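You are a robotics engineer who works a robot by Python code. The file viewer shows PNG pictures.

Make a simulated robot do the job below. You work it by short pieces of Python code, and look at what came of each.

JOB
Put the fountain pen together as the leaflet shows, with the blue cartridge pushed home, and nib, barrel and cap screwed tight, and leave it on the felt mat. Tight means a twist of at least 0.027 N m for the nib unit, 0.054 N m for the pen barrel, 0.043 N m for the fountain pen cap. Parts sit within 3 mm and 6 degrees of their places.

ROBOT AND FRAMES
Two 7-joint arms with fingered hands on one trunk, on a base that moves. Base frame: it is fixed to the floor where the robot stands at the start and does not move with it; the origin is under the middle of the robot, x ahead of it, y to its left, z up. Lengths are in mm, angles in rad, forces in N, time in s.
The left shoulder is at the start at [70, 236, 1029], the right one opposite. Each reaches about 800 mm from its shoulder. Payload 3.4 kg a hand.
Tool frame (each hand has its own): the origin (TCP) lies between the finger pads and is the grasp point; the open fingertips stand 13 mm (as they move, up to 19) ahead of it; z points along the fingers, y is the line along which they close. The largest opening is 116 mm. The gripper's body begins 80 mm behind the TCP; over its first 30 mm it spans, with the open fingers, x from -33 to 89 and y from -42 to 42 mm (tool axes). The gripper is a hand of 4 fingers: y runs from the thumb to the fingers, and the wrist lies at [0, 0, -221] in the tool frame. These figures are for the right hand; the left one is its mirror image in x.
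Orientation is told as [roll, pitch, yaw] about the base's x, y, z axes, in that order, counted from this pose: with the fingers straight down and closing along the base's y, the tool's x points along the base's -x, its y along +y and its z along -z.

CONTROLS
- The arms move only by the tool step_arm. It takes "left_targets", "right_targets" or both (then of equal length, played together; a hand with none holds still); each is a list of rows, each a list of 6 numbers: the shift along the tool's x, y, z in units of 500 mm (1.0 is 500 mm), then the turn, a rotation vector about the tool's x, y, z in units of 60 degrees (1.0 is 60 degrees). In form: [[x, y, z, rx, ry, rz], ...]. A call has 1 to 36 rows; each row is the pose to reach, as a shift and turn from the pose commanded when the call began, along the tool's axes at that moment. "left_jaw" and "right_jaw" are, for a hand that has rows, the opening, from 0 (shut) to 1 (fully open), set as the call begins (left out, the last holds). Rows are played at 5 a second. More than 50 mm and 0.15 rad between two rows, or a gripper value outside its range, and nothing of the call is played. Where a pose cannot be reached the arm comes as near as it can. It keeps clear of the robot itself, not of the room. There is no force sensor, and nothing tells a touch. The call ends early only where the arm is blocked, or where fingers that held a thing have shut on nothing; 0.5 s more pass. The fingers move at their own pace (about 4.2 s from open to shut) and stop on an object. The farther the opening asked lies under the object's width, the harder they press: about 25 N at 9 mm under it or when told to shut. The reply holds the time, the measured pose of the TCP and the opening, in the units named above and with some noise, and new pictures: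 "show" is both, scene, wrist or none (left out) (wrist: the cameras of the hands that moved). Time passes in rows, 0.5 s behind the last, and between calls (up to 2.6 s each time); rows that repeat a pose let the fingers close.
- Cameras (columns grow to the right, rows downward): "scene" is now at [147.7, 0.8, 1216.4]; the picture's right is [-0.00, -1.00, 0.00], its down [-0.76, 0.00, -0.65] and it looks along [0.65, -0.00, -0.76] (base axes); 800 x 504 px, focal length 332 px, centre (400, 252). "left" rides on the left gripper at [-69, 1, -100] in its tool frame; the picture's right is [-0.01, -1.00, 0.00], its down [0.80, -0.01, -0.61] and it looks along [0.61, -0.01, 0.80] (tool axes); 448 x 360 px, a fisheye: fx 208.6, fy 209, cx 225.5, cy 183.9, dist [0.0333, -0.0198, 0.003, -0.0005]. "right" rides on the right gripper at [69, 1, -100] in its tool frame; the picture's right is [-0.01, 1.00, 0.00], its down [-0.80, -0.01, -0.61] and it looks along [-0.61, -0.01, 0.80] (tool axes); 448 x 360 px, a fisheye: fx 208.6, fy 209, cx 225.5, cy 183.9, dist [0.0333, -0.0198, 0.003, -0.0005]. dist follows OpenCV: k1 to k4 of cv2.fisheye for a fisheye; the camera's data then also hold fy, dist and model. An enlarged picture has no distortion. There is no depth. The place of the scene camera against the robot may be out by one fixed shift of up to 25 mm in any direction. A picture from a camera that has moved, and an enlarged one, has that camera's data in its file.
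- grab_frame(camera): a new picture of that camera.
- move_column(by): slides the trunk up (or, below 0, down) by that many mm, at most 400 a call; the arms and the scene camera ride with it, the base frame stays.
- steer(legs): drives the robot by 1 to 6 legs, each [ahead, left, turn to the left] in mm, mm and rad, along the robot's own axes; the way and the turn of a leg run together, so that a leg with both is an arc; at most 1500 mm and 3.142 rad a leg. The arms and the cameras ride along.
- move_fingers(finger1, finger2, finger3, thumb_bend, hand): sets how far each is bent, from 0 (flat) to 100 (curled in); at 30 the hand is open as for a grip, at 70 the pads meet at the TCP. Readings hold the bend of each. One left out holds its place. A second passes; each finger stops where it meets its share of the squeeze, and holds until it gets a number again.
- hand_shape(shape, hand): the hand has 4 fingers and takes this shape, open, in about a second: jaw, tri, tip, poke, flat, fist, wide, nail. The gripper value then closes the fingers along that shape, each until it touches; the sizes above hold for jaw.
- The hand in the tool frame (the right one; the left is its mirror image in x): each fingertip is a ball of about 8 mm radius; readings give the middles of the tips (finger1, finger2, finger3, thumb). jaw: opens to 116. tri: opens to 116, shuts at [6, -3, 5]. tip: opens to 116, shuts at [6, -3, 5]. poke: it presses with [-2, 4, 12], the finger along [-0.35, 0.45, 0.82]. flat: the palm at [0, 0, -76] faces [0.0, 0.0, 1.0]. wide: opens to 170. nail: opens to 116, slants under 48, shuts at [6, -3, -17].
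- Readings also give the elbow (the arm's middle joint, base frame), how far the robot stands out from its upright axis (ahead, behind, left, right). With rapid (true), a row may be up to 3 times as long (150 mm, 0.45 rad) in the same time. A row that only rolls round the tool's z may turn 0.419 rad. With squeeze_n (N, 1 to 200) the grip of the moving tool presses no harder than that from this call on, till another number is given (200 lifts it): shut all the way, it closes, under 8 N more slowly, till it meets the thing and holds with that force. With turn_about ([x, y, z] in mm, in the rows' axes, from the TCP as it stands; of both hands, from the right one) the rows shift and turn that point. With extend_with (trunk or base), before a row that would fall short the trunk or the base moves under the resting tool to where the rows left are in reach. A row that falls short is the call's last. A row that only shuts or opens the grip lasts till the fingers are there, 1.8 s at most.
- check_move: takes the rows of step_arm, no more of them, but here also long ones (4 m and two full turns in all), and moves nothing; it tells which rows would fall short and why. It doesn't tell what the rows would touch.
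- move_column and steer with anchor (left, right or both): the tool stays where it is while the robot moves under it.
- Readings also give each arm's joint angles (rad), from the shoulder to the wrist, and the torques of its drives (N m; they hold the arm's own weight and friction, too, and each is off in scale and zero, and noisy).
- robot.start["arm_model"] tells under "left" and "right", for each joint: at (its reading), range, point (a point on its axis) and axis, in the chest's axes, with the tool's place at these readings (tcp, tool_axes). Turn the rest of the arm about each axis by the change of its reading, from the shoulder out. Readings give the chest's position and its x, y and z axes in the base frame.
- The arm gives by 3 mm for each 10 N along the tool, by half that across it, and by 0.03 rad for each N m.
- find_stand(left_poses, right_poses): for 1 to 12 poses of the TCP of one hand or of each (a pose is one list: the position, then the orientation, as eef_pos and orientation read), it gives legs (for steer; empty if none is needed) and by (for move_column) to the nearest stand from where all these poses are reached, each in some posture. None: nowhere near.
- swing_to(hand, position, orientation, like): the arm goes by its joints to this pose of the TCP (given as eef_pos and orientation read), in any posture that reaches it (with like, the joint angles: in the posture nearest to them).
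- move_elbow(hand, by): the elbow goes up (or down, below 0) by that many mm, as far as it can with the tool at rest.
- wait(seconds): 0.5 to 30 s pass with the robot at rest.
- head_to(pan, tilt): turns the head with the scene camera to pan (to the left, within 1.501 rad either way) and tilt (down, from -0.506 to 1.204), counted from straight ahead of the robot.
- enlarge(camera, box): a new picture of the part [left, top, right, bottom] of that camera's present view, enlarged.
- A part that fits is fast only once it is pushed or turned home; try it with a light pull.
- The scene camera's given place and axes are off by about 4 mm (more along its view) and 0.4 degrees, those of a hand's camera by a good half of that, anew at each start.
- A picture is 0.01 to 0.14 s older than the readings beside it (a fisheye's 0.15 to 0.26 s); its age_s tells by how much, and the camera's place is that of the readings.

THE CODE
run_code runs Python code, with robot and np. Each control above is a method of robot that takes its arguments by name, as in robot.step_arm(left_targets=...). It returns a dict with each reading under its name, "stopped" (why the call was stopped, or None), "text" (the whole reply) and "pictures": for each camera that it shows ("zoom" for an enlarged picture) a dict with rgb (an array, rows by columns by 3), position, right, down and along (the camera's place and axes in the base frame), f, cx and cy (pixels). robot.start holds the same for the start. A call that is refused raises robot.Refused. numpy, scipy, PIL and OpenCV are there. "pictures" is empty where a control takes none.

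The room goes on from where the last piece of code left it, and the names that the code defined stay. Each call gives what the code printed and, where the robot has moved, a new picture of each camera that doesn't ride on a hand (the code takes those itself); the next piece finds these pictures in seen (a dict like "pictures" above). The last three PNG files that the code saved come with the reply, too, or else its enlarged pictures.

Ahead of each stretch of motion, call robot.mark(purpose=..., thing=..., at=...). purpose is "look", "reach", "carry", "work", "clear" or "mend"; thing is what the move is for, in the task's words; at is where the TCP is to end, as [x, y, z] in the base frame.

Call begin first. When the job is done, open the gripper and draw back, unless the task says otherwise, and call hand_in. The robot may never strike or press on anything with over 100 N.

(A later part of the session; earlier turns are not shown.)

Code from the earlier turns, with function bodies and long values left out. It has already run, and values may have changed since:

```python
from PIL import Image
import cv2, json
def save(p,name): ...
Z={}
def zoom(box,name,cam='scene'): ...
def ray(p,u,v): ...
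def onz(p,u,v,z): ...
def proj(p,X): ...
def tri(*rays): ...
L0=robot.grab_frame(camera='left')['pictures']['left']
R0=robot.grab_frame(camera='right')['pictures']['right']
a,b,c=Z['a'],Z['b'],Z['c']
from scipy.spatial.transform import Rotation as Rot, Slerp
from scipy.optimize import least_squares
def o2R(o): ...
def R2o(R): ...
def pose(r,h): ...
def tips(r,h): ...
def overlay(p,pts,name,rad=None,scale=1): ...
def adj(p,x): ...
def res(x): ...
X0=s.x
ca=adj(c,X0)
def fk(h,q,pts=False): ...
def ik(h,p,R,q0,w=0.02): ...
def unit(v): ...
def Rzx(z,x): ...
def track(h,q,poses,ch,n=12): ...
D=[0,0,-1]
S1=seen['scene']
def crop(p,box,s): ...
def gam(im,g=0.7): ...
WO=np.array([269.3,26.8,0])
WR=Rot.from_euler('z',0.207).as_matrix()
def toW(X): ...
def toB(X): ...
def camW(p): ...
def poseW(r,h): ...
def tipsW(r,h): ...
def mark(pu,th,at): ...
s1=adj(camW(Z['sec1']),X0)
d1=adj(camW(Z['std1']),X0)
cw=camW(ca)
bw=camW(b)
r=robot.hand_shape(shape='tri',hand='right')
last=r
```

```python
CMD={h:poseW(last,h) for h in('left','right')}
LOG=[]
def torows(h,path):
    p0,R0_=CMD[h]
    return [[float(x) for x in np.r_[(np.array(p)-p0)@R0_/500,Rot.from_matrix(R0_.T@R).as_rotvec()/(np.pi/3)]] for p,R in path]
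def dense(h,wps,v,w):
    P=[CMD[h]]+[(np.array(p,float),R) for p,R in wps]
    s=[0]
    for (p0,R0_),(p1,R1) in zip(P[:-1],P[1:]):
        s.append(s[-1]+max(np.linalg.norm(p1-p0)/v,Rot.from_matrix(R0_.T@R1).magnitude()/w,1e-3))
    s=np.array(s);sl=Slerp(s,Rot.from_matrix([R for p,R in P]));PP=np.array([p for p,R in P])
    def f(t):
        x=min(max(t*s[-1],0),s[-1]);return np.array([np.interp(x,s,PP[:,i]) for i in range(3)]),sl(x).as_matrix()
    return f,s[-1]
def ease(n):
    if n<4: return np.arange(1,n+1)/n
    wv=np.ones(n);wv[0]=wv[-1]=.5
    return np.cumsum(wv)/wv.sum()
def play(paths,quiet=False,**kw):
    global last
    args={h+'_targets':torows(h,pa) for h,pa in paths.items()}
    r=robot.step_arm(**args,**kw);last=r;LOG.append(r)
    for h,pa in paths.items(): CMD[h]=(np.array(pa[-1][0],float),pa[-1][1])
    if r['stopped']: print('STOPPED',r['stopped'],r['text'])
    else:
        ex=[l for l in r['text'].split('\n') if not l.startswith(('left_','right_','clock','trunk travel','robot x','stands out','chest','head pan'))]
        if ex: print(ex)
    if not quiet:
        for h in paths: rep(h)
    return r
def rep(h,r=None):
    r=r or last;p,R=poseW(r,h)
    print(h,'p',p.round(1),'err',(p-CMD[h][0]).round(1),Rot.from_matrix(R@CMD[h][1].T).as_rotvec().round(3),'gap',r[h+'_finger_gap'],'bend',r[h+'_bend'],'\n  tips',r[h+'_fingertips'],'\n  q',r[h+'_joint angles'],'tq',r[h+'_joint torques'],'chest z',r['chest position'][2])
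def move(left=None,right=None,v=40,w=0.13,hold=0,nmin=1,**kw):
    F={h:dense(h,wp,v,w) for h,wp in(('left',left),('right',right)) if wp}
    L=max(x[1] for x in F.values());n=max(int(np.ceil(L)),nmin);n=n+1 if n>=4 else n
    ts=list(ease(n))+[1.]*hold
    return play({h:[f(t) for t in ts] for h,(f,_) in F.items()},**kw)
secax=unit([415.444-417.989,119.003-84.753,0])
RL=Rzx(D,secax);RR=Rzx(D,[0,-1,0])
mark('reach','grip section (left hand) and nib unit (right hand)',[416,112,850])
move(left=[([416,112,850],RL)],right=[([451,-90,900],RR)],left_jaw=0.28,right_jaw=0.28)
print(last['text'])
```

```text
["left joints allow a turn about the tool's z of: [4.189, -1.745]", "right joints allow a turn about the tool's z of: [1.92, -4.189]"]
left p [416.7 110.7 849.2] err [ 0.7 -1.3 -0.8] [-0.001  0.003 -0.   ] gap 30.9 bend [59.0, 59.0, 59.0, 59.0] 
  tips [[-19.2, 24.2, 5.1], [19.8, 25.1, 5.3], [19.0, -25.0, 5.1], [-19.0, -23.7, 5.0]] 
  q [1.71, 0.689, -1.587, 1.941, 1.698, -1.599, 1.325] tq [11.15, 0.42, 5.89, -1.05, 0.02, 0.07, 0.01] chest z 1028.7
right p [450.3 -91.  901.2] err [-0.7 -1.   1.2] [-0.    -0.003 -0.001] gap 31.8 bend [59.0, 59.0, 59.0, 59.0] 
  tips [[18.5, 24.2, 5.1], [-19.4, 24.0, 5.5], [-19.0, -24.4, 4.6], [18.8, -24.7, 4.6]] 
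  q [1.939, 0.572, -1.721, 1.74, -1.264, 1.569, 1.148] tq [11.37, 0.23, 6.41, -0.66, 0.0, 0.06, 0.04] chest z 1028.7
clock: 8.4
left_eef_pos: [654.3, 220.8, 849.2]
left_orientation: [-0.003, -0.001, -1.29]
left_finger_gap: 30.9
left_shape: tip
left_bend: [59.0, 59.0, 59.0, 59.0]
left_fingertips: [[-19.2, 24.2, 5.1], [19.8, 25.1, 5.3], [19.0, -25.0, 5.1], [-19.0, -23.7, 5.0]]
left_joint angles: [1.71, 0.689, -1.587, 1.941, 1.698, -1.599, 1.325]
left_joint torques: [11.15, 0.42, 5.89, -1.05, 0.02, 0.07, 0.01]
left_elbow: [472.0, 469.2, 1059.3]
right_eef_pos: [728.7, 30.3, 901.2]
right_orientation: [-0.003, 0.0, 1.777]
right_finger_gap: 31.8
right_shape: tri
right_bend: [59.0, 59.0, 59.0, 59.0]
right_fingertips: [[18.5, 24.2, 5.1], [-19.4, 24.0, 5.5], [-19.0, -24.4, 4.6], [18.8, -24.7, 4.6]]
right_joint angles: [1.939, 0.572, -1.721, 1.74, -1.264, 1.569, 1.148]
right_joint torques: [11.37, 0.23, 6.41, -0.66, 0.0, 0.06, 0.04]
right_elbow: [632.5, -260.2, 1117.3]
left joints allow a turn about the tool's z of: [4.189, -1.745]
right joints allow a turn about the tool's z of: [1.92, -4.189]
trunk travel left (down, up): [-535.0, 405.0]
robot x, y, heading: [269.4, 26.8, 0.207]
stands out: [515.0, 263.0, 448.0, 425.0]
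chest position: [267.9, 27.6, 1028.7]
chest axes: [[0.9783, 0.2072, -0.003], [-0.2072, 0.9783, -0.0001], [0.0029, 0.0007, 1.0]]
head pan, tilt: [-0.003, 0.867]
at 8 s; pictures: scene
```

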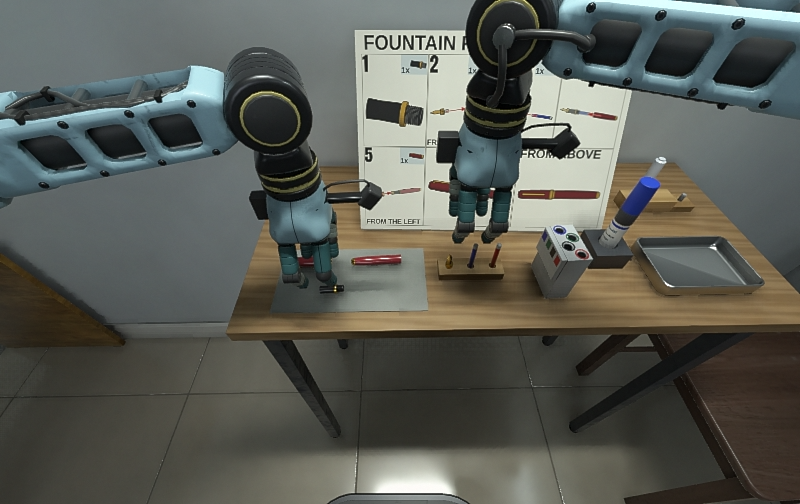

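```python
CAL={'scene':X0.copy(),'left':np.zeros(6),'right':np.zeros(6)}
CT={'left':camW(L0),'right':camW(R0)}
# camera pose in tool frame, from pictures with readings
def shot(cam,box=None):
    p=robot.grab_frame(camera=cam)['pictures'][cam] if box is None else robot.enlarge(camera=cam,box=[float(x) for x in box])['pictures']['zoom']
    q=camW(p);q['cam']=cam;q['read']=last;q['cmd']=dict(CMD);return q
Lf=shot('left');Rf=shot('right')
for h,p in(('left',Lf),('right',Rf)):
    P,R=poseW(last,h);print(h,(p['position']-P)@R,[p[k]@R for k in('right','down','along')])
overlay(Lf,tipsW(last,'left'),'a',8,2);overlay(Rf,tipsW(last,'right'),'b',8,2)
Sc=shot('scene',[260,200,520,310]);overlay(adj(Sc,X0),np.vstack([tipsW(last,'left'),tipsW(last,'right')]),'c',8,2)
```

```text
left [ -67.812    1.709 -102.038] [array([-0.009, -1.   , -0.   ]), array([ 0.796, -0.007, -0.605]), array([ 0.605, -0.006,  0.797])]
right [ 69.975   2.18  -99.807] [array([-0.01 ,  1.   ,  0.001]), array([-0.794, -0.007, -0.607]), array([-0.607, -0.007,  0.795])]
at 8 s; pictures: a.png, b.png, c.png
```

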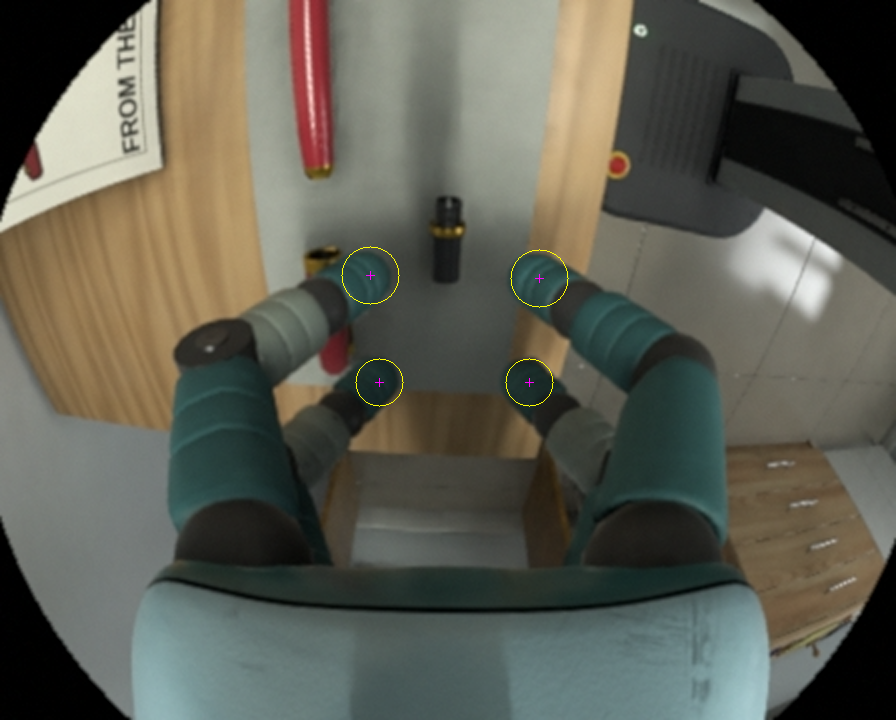

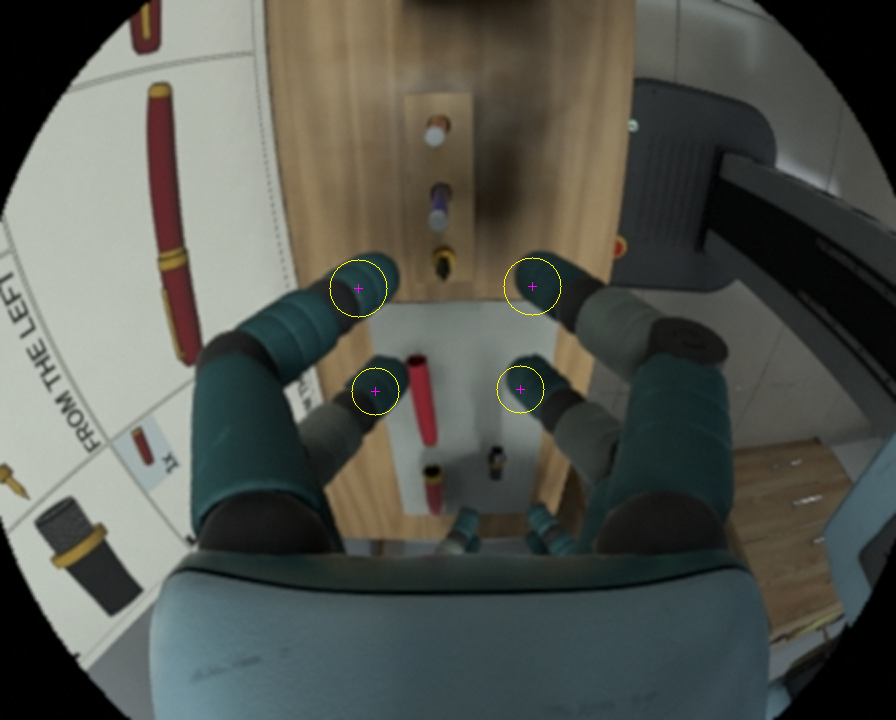

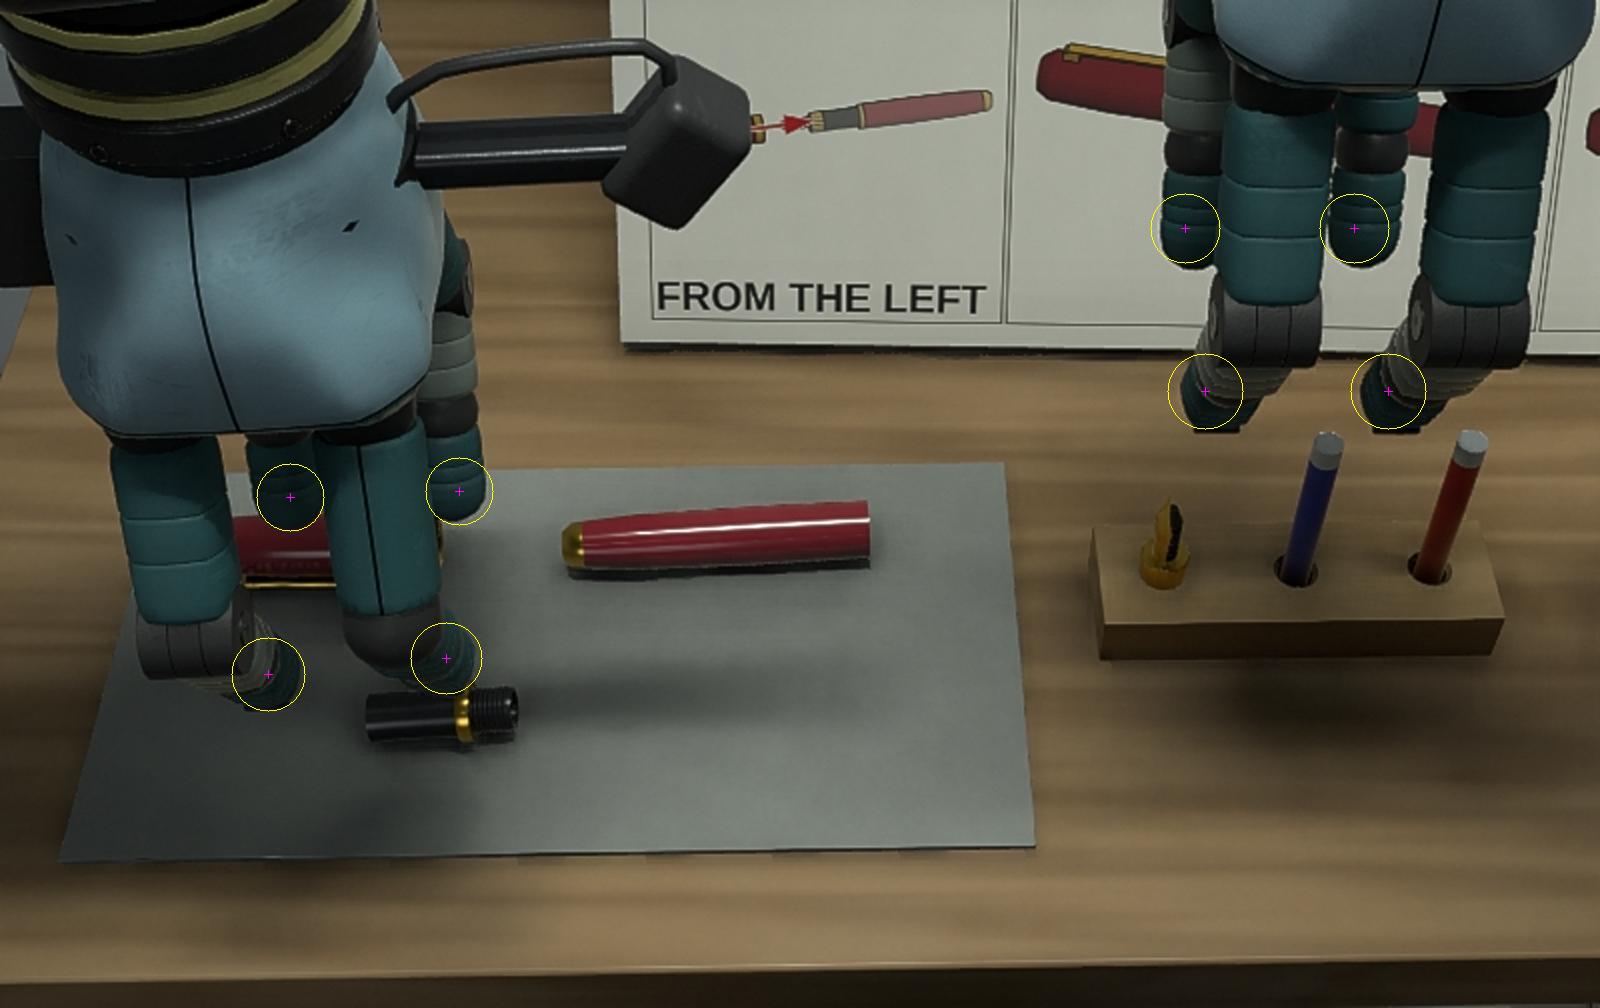

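```python
def grid(p,step=50,s=1,g=0.7):
    im=np.ascontiguousarray(cv2.resize(gam(p['rgb'],g),None,fx=s,fy=s,interpolation=cv2.INTER_CUBIC));return im
def up(p,s=2): return crop(p,[0,0,p['rgb'].shape[1],p['rgb'].shape[0]],s)
def show(p,name,g=0.7): Image.fromarray(gam(p['rgb'],g)).save(name+'.png')
La=up(shot('left',[162,88,288,214]));Ra=up(shot('right',[162,88,288,214]));Rb=up(shot('right',[165,40,280,155]))
show(La,'a');show(Ra,'b');show(Rb,'c')
print(La['position'],Lf['position'],La['f'],Ra['position'],Rf['position'])
```

```text
[423.655  43.354 951.3  ] [423.655  43.354 951.3  ] 1345.0 [ 447.777 -160.966 1001.   ] [ 447.777 -160.966 1001.   ]
at 8 s; pictures: a.png, b.png, c.png
```

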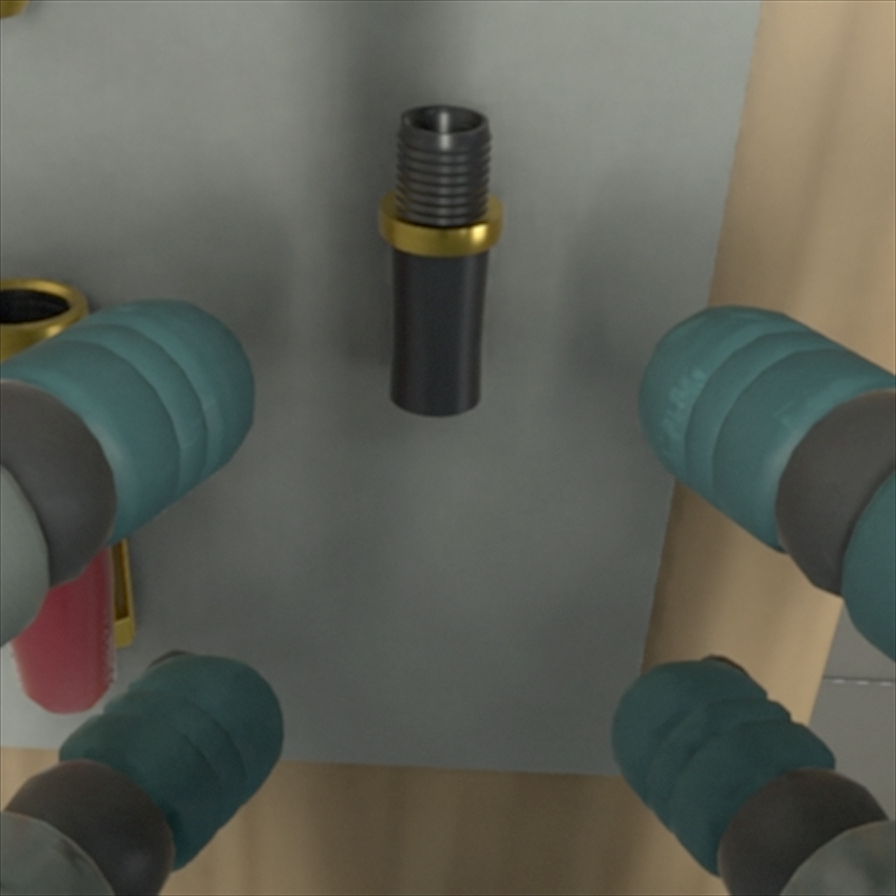

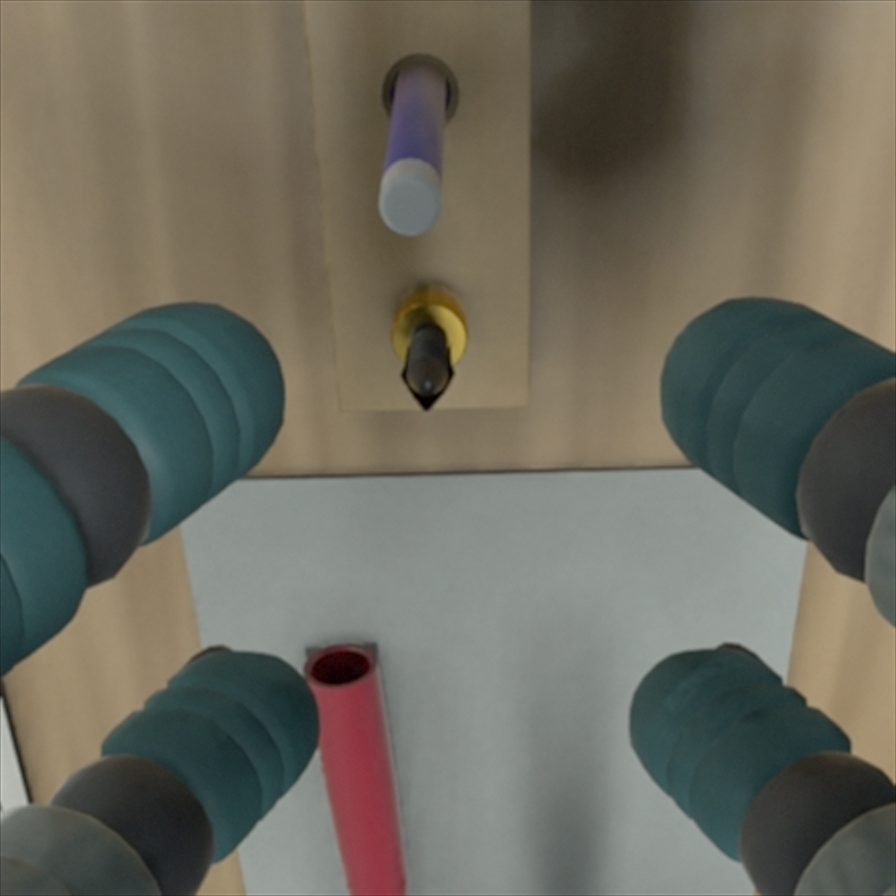

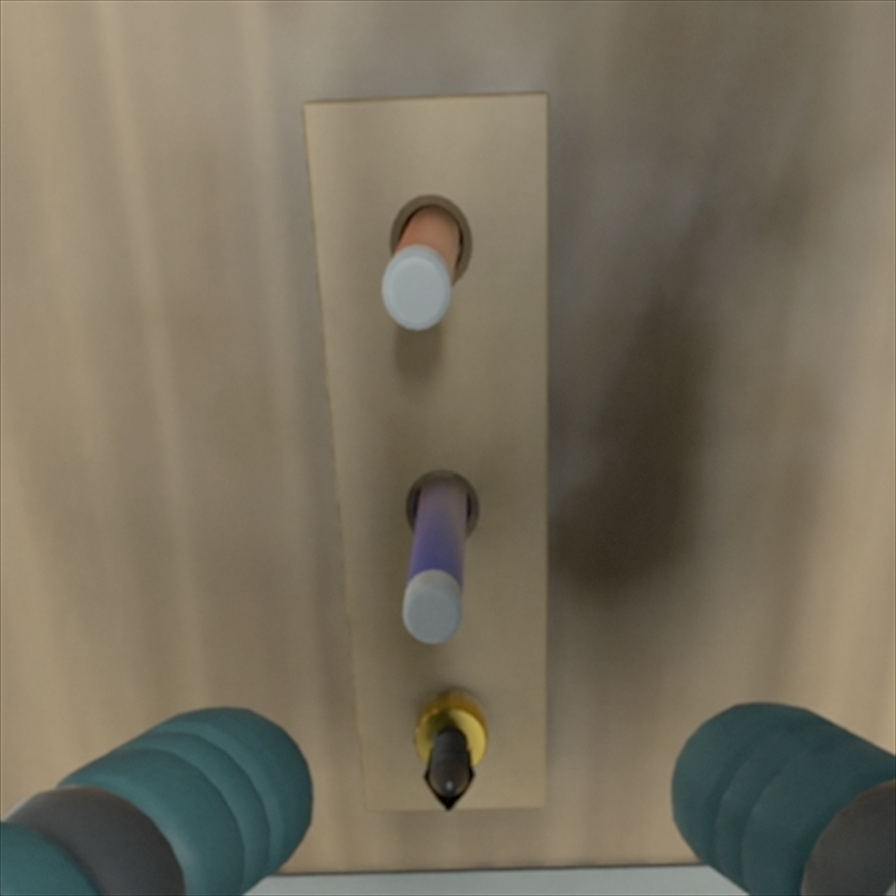

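```python
Sa=shot('scene',[275,245,375,308]);Sb=shot('scene',[425,205,525,268]);show(Sa,'a',.6);show(Sb,'b',.6)
Rc=up(shot('right',[185,170,295,280]));show(Rc,'c',.6)
```

```text
at 8 s; pictures: a.png, b.png, c.png
```

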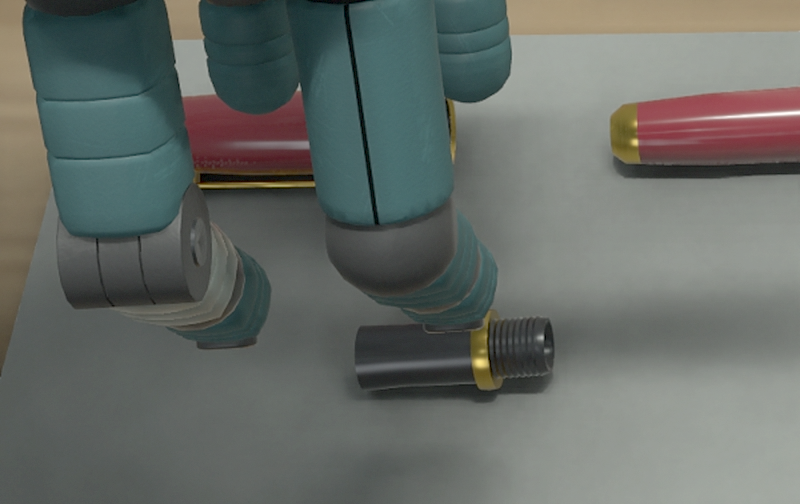

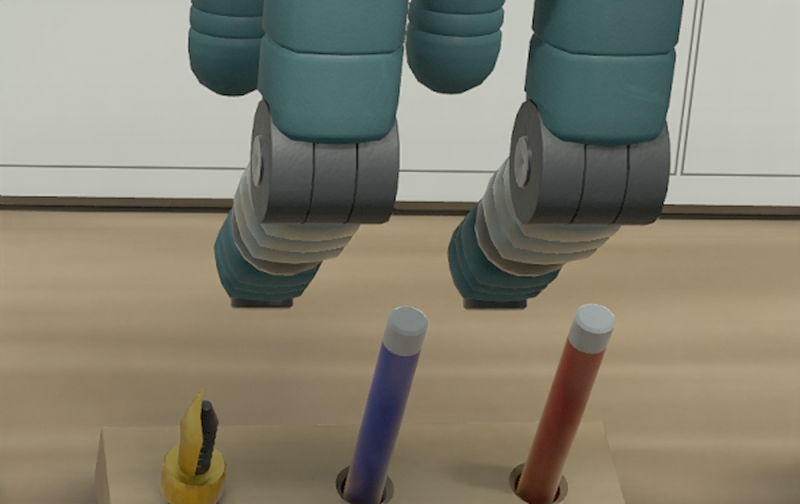

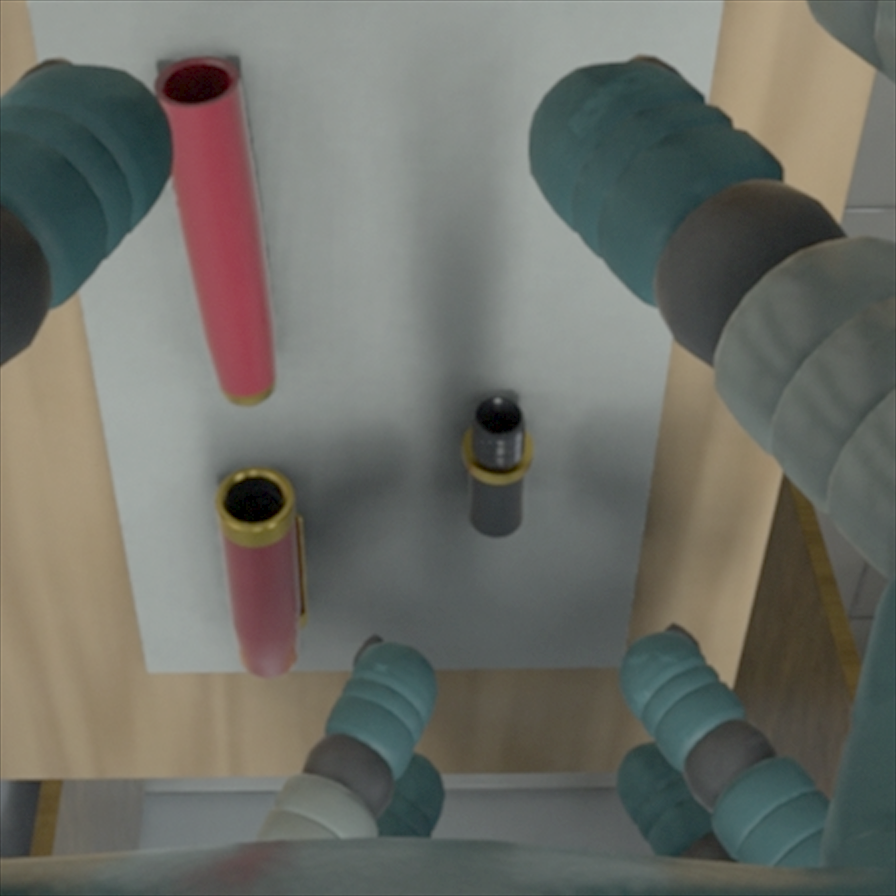

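```python
def cal(p,x=None):
    x=CAL[p['cam']] if x is None else x
    A=np.c_[p['right'],p['down'],p['along']];A=Rot.from_matrix(A).as_matrix();B=A@Rot.from_rotvec(x[3:]).as_matrix()
    q=dict(p);q['position']=p['position']+A@x[:3];q['right'],q['down'],q['along']=B.T;return q
def mk(p,cam): q=camW(p);q['cam']=cam;return q
d1=mk(Z['std1'],'scene');s1=mk(Z['sec1'],'scene');m1=mk(Z['mat1'],'scene')
PTS={'bluetop':[(d1,516,80),(Rb,432,612)],'redtop':[(d1,750,77),(Rb,416,291)],'nibtip':[(d1,257,165),(Rb,449,811)],'bluehole':[(d1,461,288),(Rb,443,508)],'redhole':[(d1,679,284),(Rb,431,242)],
'sFL':[(d1,150,374),(Rb,545,806)],'sBL':[(d1,133,214),(Rb,366,810)],'sBR':[(d1,758,206),(Rb,305,102)],'sFR':[(d1,799,366),(Rb,548,94)],'collar':[(d1,247.5,261),(Rb,451,740)],
'secthr':[(s1,556,238),(La,444,121),(Rc,499,415)],'secnib':[(s1,250,256),(La,436,393),(Rc,496,515)],'baropen':[(m1,745,180),(Rc,197,83)],'capopen':[(m1,295,193.5),(Rc,255,498),(La,20,306)],'matBL':[(m1,10,122),(Rc,147,673)],'matFL':[(mk(S1,'scene'),271,311.5),(Rc,624,667),(La,632,777)]}
rd=last
TO=[(La,'left',[-19,24.2,5],159,395),(La,'left',[-19,-24.2,5],734,402),(La,'left',[19,24.2,5],204,734),(La,'left',[19,-24.2,5],692,738),
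(Ra,'right',[19,-24.2,5],190,398),(Ra,'right',[19,24.2,5],756,393),(Ra,'right',[-19,-24.2,5],240,729),(Ra,'right',[-19,24.2,5],709,727),
(Sa,'left',[19,24.2,5],253,68),(Sa,'left',[-19,24.2,5],466,57),(Sa,'left',[19,-24.2,5],220,295),(Sa,'left',[-19,-24.2,5],448,277),
(Sb,'right',[-19,-24.2,5],236,48),(Sb,'right',[19,-24.2,5],454,47),(Sb,'right',[-19,24.2,5],266,254),(Sb,'right',[19,24.2,5],500,255),(Rc,'left',[-19,24.2,5],397,683),(Rc,'left',[-19,-24.2,5],661,672)]
names=list(PTS);cams=['scene','left','right']
def unpack(x):
    C={c_:x[6*i:6*i+6] for i,c_ in enumerate(cams)};H={}
    for i,h in enumerate(('left','right')):
        p,R=poseW(rd,h);d=x[18+6*i:24+6*i];H[h]=(p+d[:3],Rot.from_rotvec(d[3:]).as_matrix()@R)
    return C,H,x[30:].reshape(-1,3)
def perr(p,X,u,v): return (proj(p,X)-[u,v])*((X-p['position'])@p['along'])/p['f']
def res(x):
    C,H,P=unpack(x);e=[]
    for n,X in zip(names,P):
        for p,u,v in PTS[n]: e.append(perr(cal(p,C[p['cam']]),X,u,v)/(0.7 if n=='matFL' else .2))
    for p,h,t,u,v in TO: e.append(perr(cal(p,C[p['cam']]),H[h][0]+H[h][1]@t,u,v)/.4)
    e+=[x[:3]/15,x[3:6]/.007,x[6:9]/2.5,x[9:12]/.004,x[12:15]/2.5,x[15:18]/.004,x[18:21]/.8,x[21:24]/.002,x[24:27]/.8,x[27:30]/.002]
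    zs=P[3:9,2];e.append((zs-zs.mean())/.3)
    return np.concatenate(e)
x0=np.r_[np.zeros(30),np.concatenate([tri(*[ray(*o) for o in PTS[n]])[0] for n in names])]
s=least_squares(res,x0,x_scale='jac');C,H,P=unpack(s.x);print(C,s.x[18:30],np.sqrt(np.mean(s.fun**2)),s.fun.round(1))
CAL.update(C);PW=dict(zip(names,P))
for n in names: print(n,PW[n])
for h,p in(('left',Lf),('right',Rf)): print(h,H[h][0],'given cam in tool',(p['position']-H[h][0])@H[h][1],'true',(cal(p)['position']-H[h][0])@H[h][1])
```

```text
{'scene': array([ 0.643, 11.892,  6.625,  0.002,  0.002, -0.006]), 'left': array([ 1.811,  0.178,  0.451, -0.001, -0.002,  0.002]), 'right': array([-3.735,  1.118, -1.498, -0.005,  0.001, -0.   ])} [-0.157  0.991  0.368 -0.     0.    -0.    -0.022 -1.01  -0.503 -0.
  0.     0.   ] 0.7043828654305158 [ 0.4  0.3 -0.3  0.4 -0.2 -0.1  0.1 -0.2  0.3  0.3 -0.2  0.3  0.   0.1
 -0.1  0.  -0.1  0.4 -0.3 -0.1  0.5 -0.1  0.   0.6  0.2 -0.2  0.2  0.2
 -0.4  0.5 -0.3 -0.3  0.4 -0.1 -0.   0.3  0.4  0.3 -0.3  0.4 -0.2  0.
  0.9 -0.2 -0.9  0.2  0.3 -0.5  0.8  0.8 -0.4 -0.6 -0.4 -0.5  0.4 -0.5
 -0.1  0.6  0.7  0.1 -1.2 -0.  -0.4 -1.   0.7 -0.8 -0.   0.4  0.4  0.8
 -0.8 -0.7  1.  -0.6 -0.5 -1.4  1.4  0.8 -2.4  0.5  1.  -1.9  0.6 -1.8
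  0.3  0.4  0.4  0.2 -0.5  0.8  1.1  0.8 -0.2 -0.6  1.5  1.5 -2.1 -1.5
 -0.2 -0.5 -1.6 -0.5  0.3 -0.4 -1.6  1.4  0.1  1.4  0.   0.8  0.4  0.3
  0.3 -0.8  0.7  0.1  0.2 -0.3 -0.5  0.5 -1.5  0.4 -0.6 -1.1  0.3 -0.
 -0.2  1.2  0.5 -0.1  0.  -0.  -0.  -1.3 -0.6 -0.2  0.1  0.   0.1  0.4
 -0.5 -0.3  0.6 -0.2]
bluetop [ 457.526 -109.993  844.119]
redtop [ 458.158 -143.851  844.477]
nibtip [456.491 -74.564 825.914]
bluehole [ 457.178 -110.13   795.649]
redhole [ 458.044 -144.251  795.759]
sFL [440.385 -60.459 795.468]
sBL [471.888 -60.064 795.526]
sBR [ 473.823 -159.597  795.812]
sFR [ 442.5   -160.012  795.571]
collar [456.56  -75.963 802.82 ]
secthr [418.765  84.928 788.788]
secnib [417.18  119.376 787.361]
baropen [475.843  -1.436 788.842]
capopen [469.899 110.752 789.463]
matBL [500.617 190.858 780.875]
matFL [380.738 185.694 783.541]
left [416.495 111.722 849.568] given cam in tool [ -68.822    1.795 -101.662] true [ -68.424   -0.02  -101.411]
right [450.29  -92.003 900.697] given cam in tool [  69.013    2.171 -100.276] true [  69.072   -1.561 -102.151]
at 8 s; pictures: none, as the robot has not moved
```

```python
ax=PW['secnib']-PW['secthr'];ax[2]=0;ax=unit(ax);ax[2]=-0.052;ax=unit(ax)
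def Rxz(x,z):
    x=unit(x);z=np.array(z,float);z=unit(z-x*(x@z));return np.c_[x,np.cross(z,x),z]
RL=Rxz(ax,D);PL=np.array([19,0,5.]);PR=np.array([19,0,5.])
def at(pt,R,off): return (np.array(pt,float)-R@off,R)
CMD['left']=((CMD['left'][0]+H['left'][0])/2,CMD['left'][1]);CMD['right']=((CMD['right'][0]+H['right'][0])/2,CMD['right'][1])
g=at([417.9,103.9,790.3],RL,PL)
mark('reach','grip section',g[0])
move(left=[(g[0]+[0,0,22],RL),g],v=15,left_jaw=0.2)
La2=up(shot('left',[170,110,280,220]));Sa2=shot('scene',[295,255,395,318]);Rc2=up(shot('right',[215,195,285,265]))
print(Rc2['position'],Rf['position'],poseW(last,'right')[0],Sa2['position'],Sa['position'],(La2['position']-CMD['left'][0])@CMD['left'][1])
show(La2,'a',.6);show(Sa2,'b',.6);show(Rc2,'c',.6)
```

```text
["left joints allow a turn about the tool's z of: [4.189, -1.571]"]
left p [417.9  85.6 796.8] err [-0.8  0.4  0.5] [-0.     0.003 -0.002] gap 23.1 bend [62.0, 62.0, 62.0, 62.0] 
  tips [[-19.8, 19.5, 5.0], [19.1, 19.2, 5.1], [19.0, -18.6, 4.8], [-18.3, -20.5, 5.2]] 
  q [1.599, 0.639, -1.632, 1.922, 1.59, -1.471, 1.321] tq [11.24, 0.68, 5.9, -0.03, 0.0, 0.11, 0.06] chest z 1028.7
[ 447.715 -161.259 1001.1  ] [ 447.777 -160.966 1001.   ] [450.25  -91.286 901.4  ] [ 142.661    2.023 1217.3  ] [ 142.682    2.121 1217.3  ] [ -68.288    0.543 -100.209]
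at 10 s; pictures: scene, a.png, b.png, c.png
```

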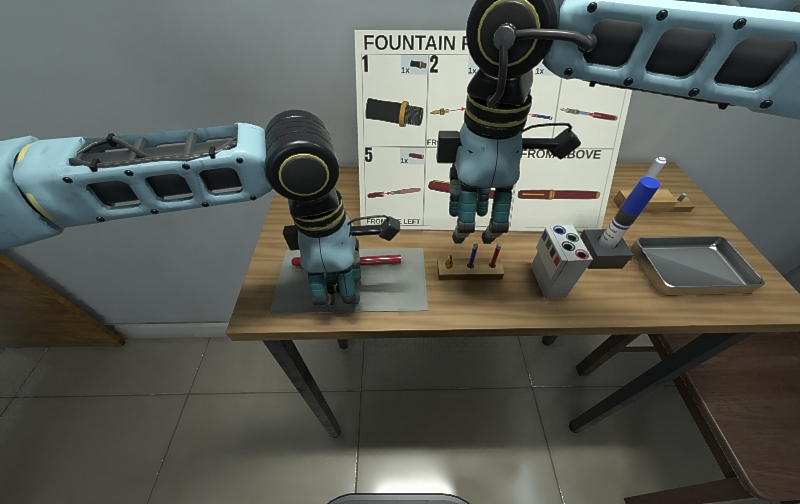

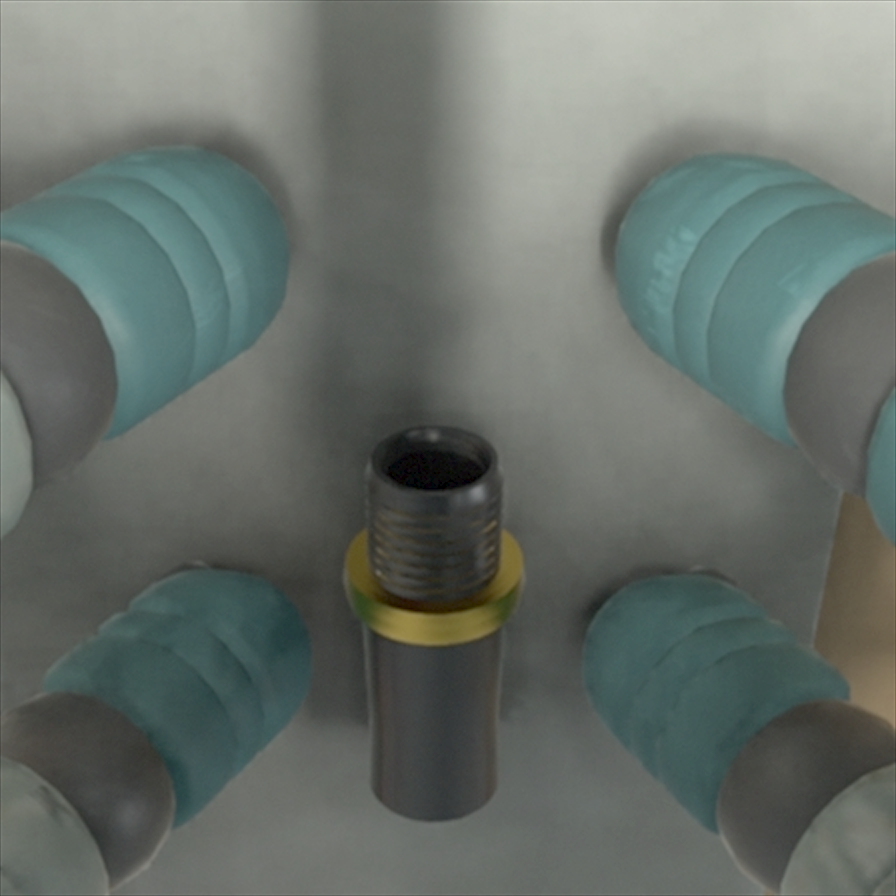

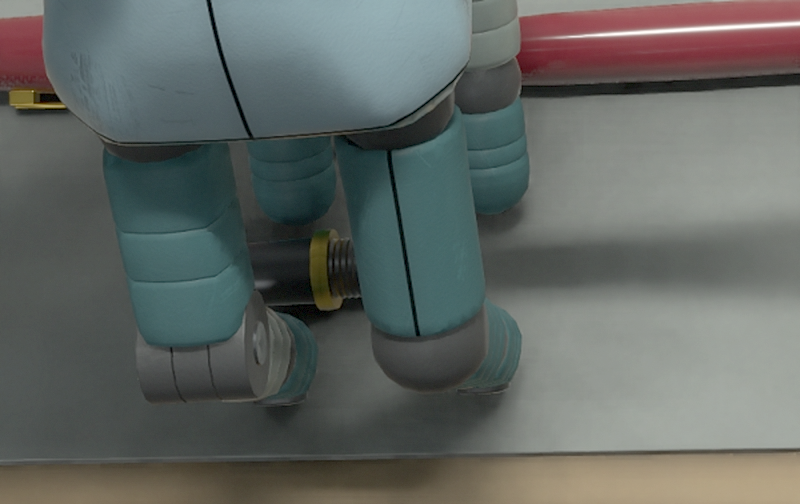

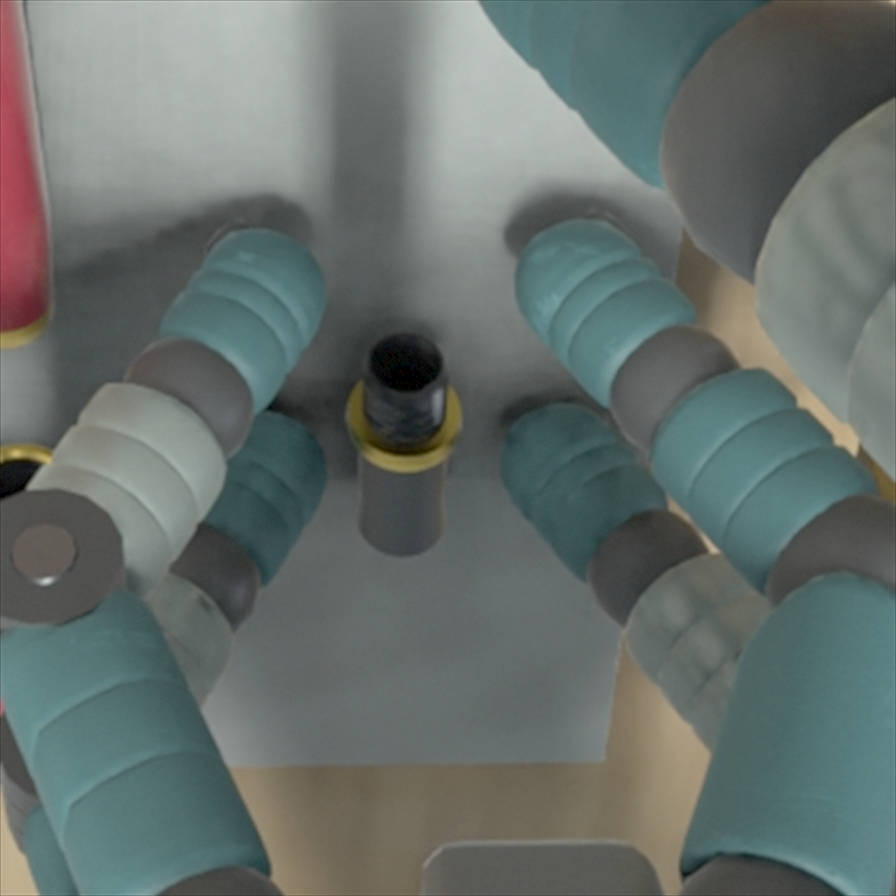

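```python
def T3(*obs):
    X,e=tri(*[ray(cal(p),u,v) for p,u,v in obs]);return X,np.round(e,2)
print(T3((La2,222,660),(Sa2,294,186),(Rc2,268,467)))
print(T3((La2,672,665),(Sa2,277,352),(Rc2,558,460)))
print(T3((La2,180,256),(Sa2,490,176),(Rc2,266,291)))
print(T3((La2,434,461),(s1,556,238),(Rc2,406,362)))
print(T3((La2,434,787),(s1,250,256),(Rc2,401,525)))
def handpose(p):
    h=p['cam'];A=Rot.from_matrix(np.c_[p['right'],p['down'],p['along']]).as_matrix();t,B=MNT[h];R=A@B.T;return p['position']-R@t,R
MNT={h:((p['position']-H[h][0])@H[h][1],H[h][1].T@Rot.from_matrix(np.c_[p['right'],p['down'],p['along']]).as_matrix()) for h,p in(('left',Lf),('right',Rf))}
p,R=handpose(La2);print(p+R@PL);p,R=poseW(last,'left');print(p+R@PL)
```

```text
(array([436.258, 104.749, 789.758]), array([0.84, 0.14, 0.86]))
(array([397.902, 102.192, 791.302]), array([0.63, 0.13, 0.56]))
(array([437.489,  67.259, 792.189]), array([0.53, 0.49, 0.9 ]))
(array([418.826,  84.97 , 788.794]), array([0.66, 0.08, 0.71]))
(array([417.258, 119.69 , 787.778]), array([0.62, 0.5 , 0.99]))
[416.305 104.761 789.181]
[417.088 104.331 790.819]
at 10 s; pictures: none, as the robot has not moved
```

```python
def sh(h,d): return (CMD[h][0]+np.array(d,float),CMD[h][1])
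move(left=[sh('left',[1.2,0,-1.3])],hold=4,left_jaw=0.0,squeeze_n=8)
def look3():
    global La2,Sa2,Rc2
    La2=up(shot('left',[170,110,280,220]));Sa2=shot('scene',[295,255,395,318]);Rc2=up(shot('right',[215,195,285,265]))
    show(La2,'a',.6);show(Sa2,'b',.6);show(Rc2,'c',.6)
look3();print(handpose(La2)[0])
```

```text
["left joints allow a turn about the tool's z of: [4.189, -1.571]"]
left p [417.4  86.2 796.4] err [-2.5  1.   1.4] [ 0.002  0.001 -0.005] gap 2.2 bend [71.0, 67.0, 68.0, 71.0] 
  tips [[-19.1, 6.4, 3.8], [17.5, 11.7, 4.0], [19.6, -10.9, 5.2], [-19.4, -6.3, 4.1]] 
  q [1.597, 0.635, -1.632, 1.915, 1.59, -1.473, 1.318] tq [10.19, 0.31, 5.13, -0.57, -0.11, 0.19, 0.02] chest z 1028.7
[418.202  85.157 794.692]
at 12 s; pictures: scene, a.png, b.png, c.png
```

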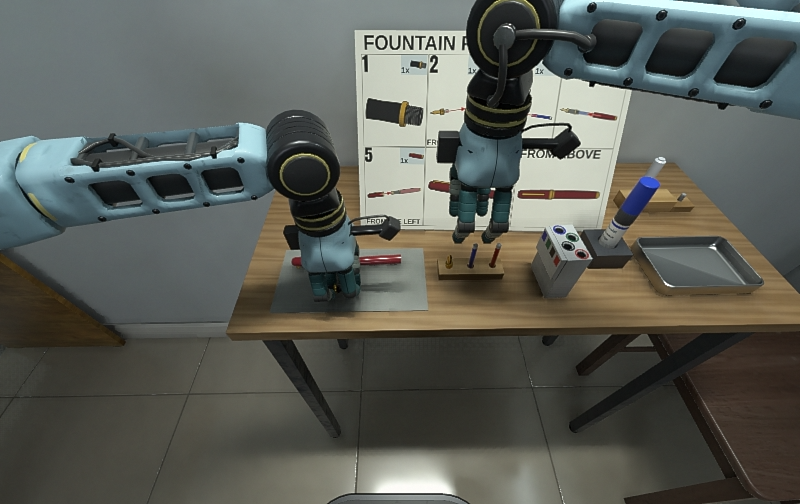

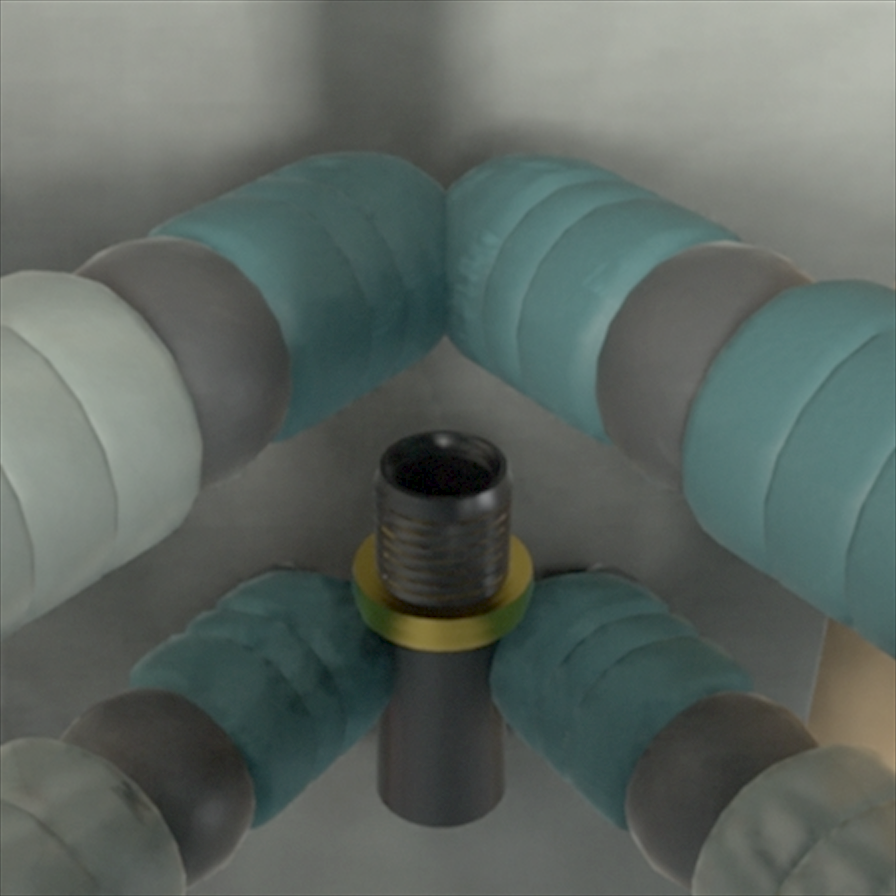

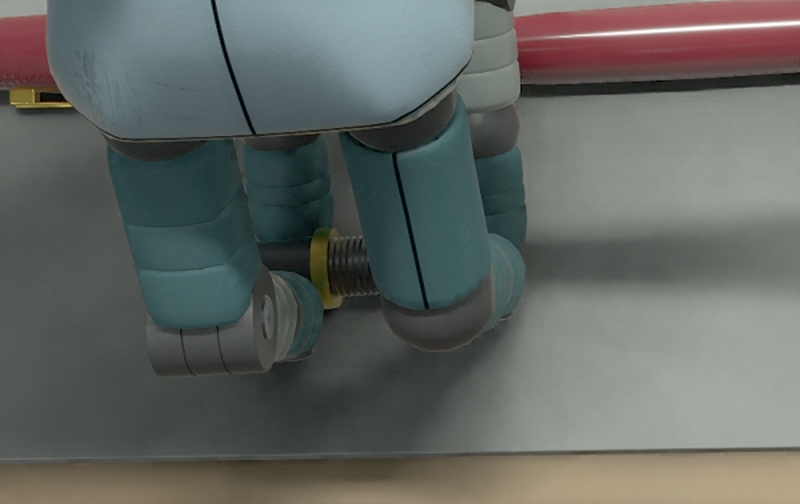

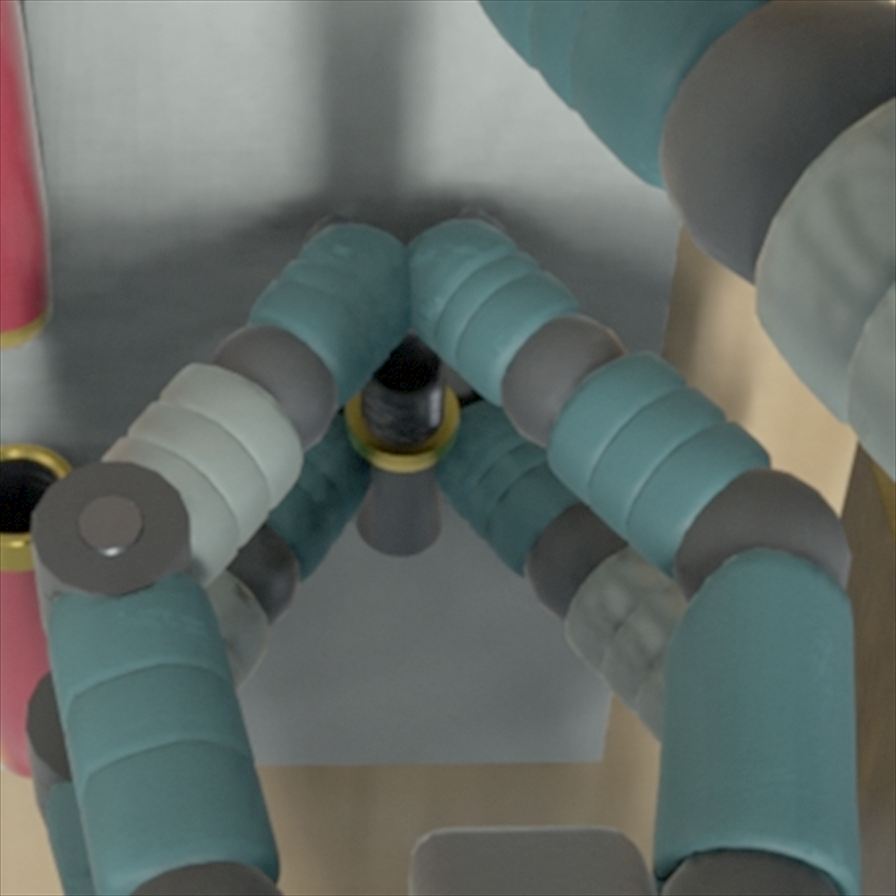

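```python
mark('carry','grip section',[410,45,870])
move(left=[sh('left',[-1,0,30])],v=10)
La2=up(shot('left',[170,110,280,220]));Sa2=shot('scene',[290,255,390,318]);Rc2=up(shot('right',[212,210,282,280]))
show(La2,'a',.6);show(Sa2,'b',.6);show(Rc2,'c',.6);print(handpose(La2)[0])
```

```text
["left joints allow a turn about the tool's z of: [4.189, -1.745]"]
left p [418.3  84.3 826.7] err [-0.7 -0.9  1.7] [ 0.002  0.005 -0.003] gap 2.9 bend [71.0, 67.0, 68.0, 71.0] 
  tips [[-19.3, 6.9, 4.0], [18.7, 12.0, 5.1], [19.6, -10.9, 5.2], [-19.4, -6.3, 4.1]] 
  q [1.639, 0.635, -1.585, 1.916, 1.644, -1.527, 1.321] tq [11.82, -0.25, 6.36, -0.91, 0.05, 0.04, -0.02] chest z 1028.7
[419.044  84.306 824.24 ]
at 13 s; pictures: scene, a.png, b.png, c.png
```

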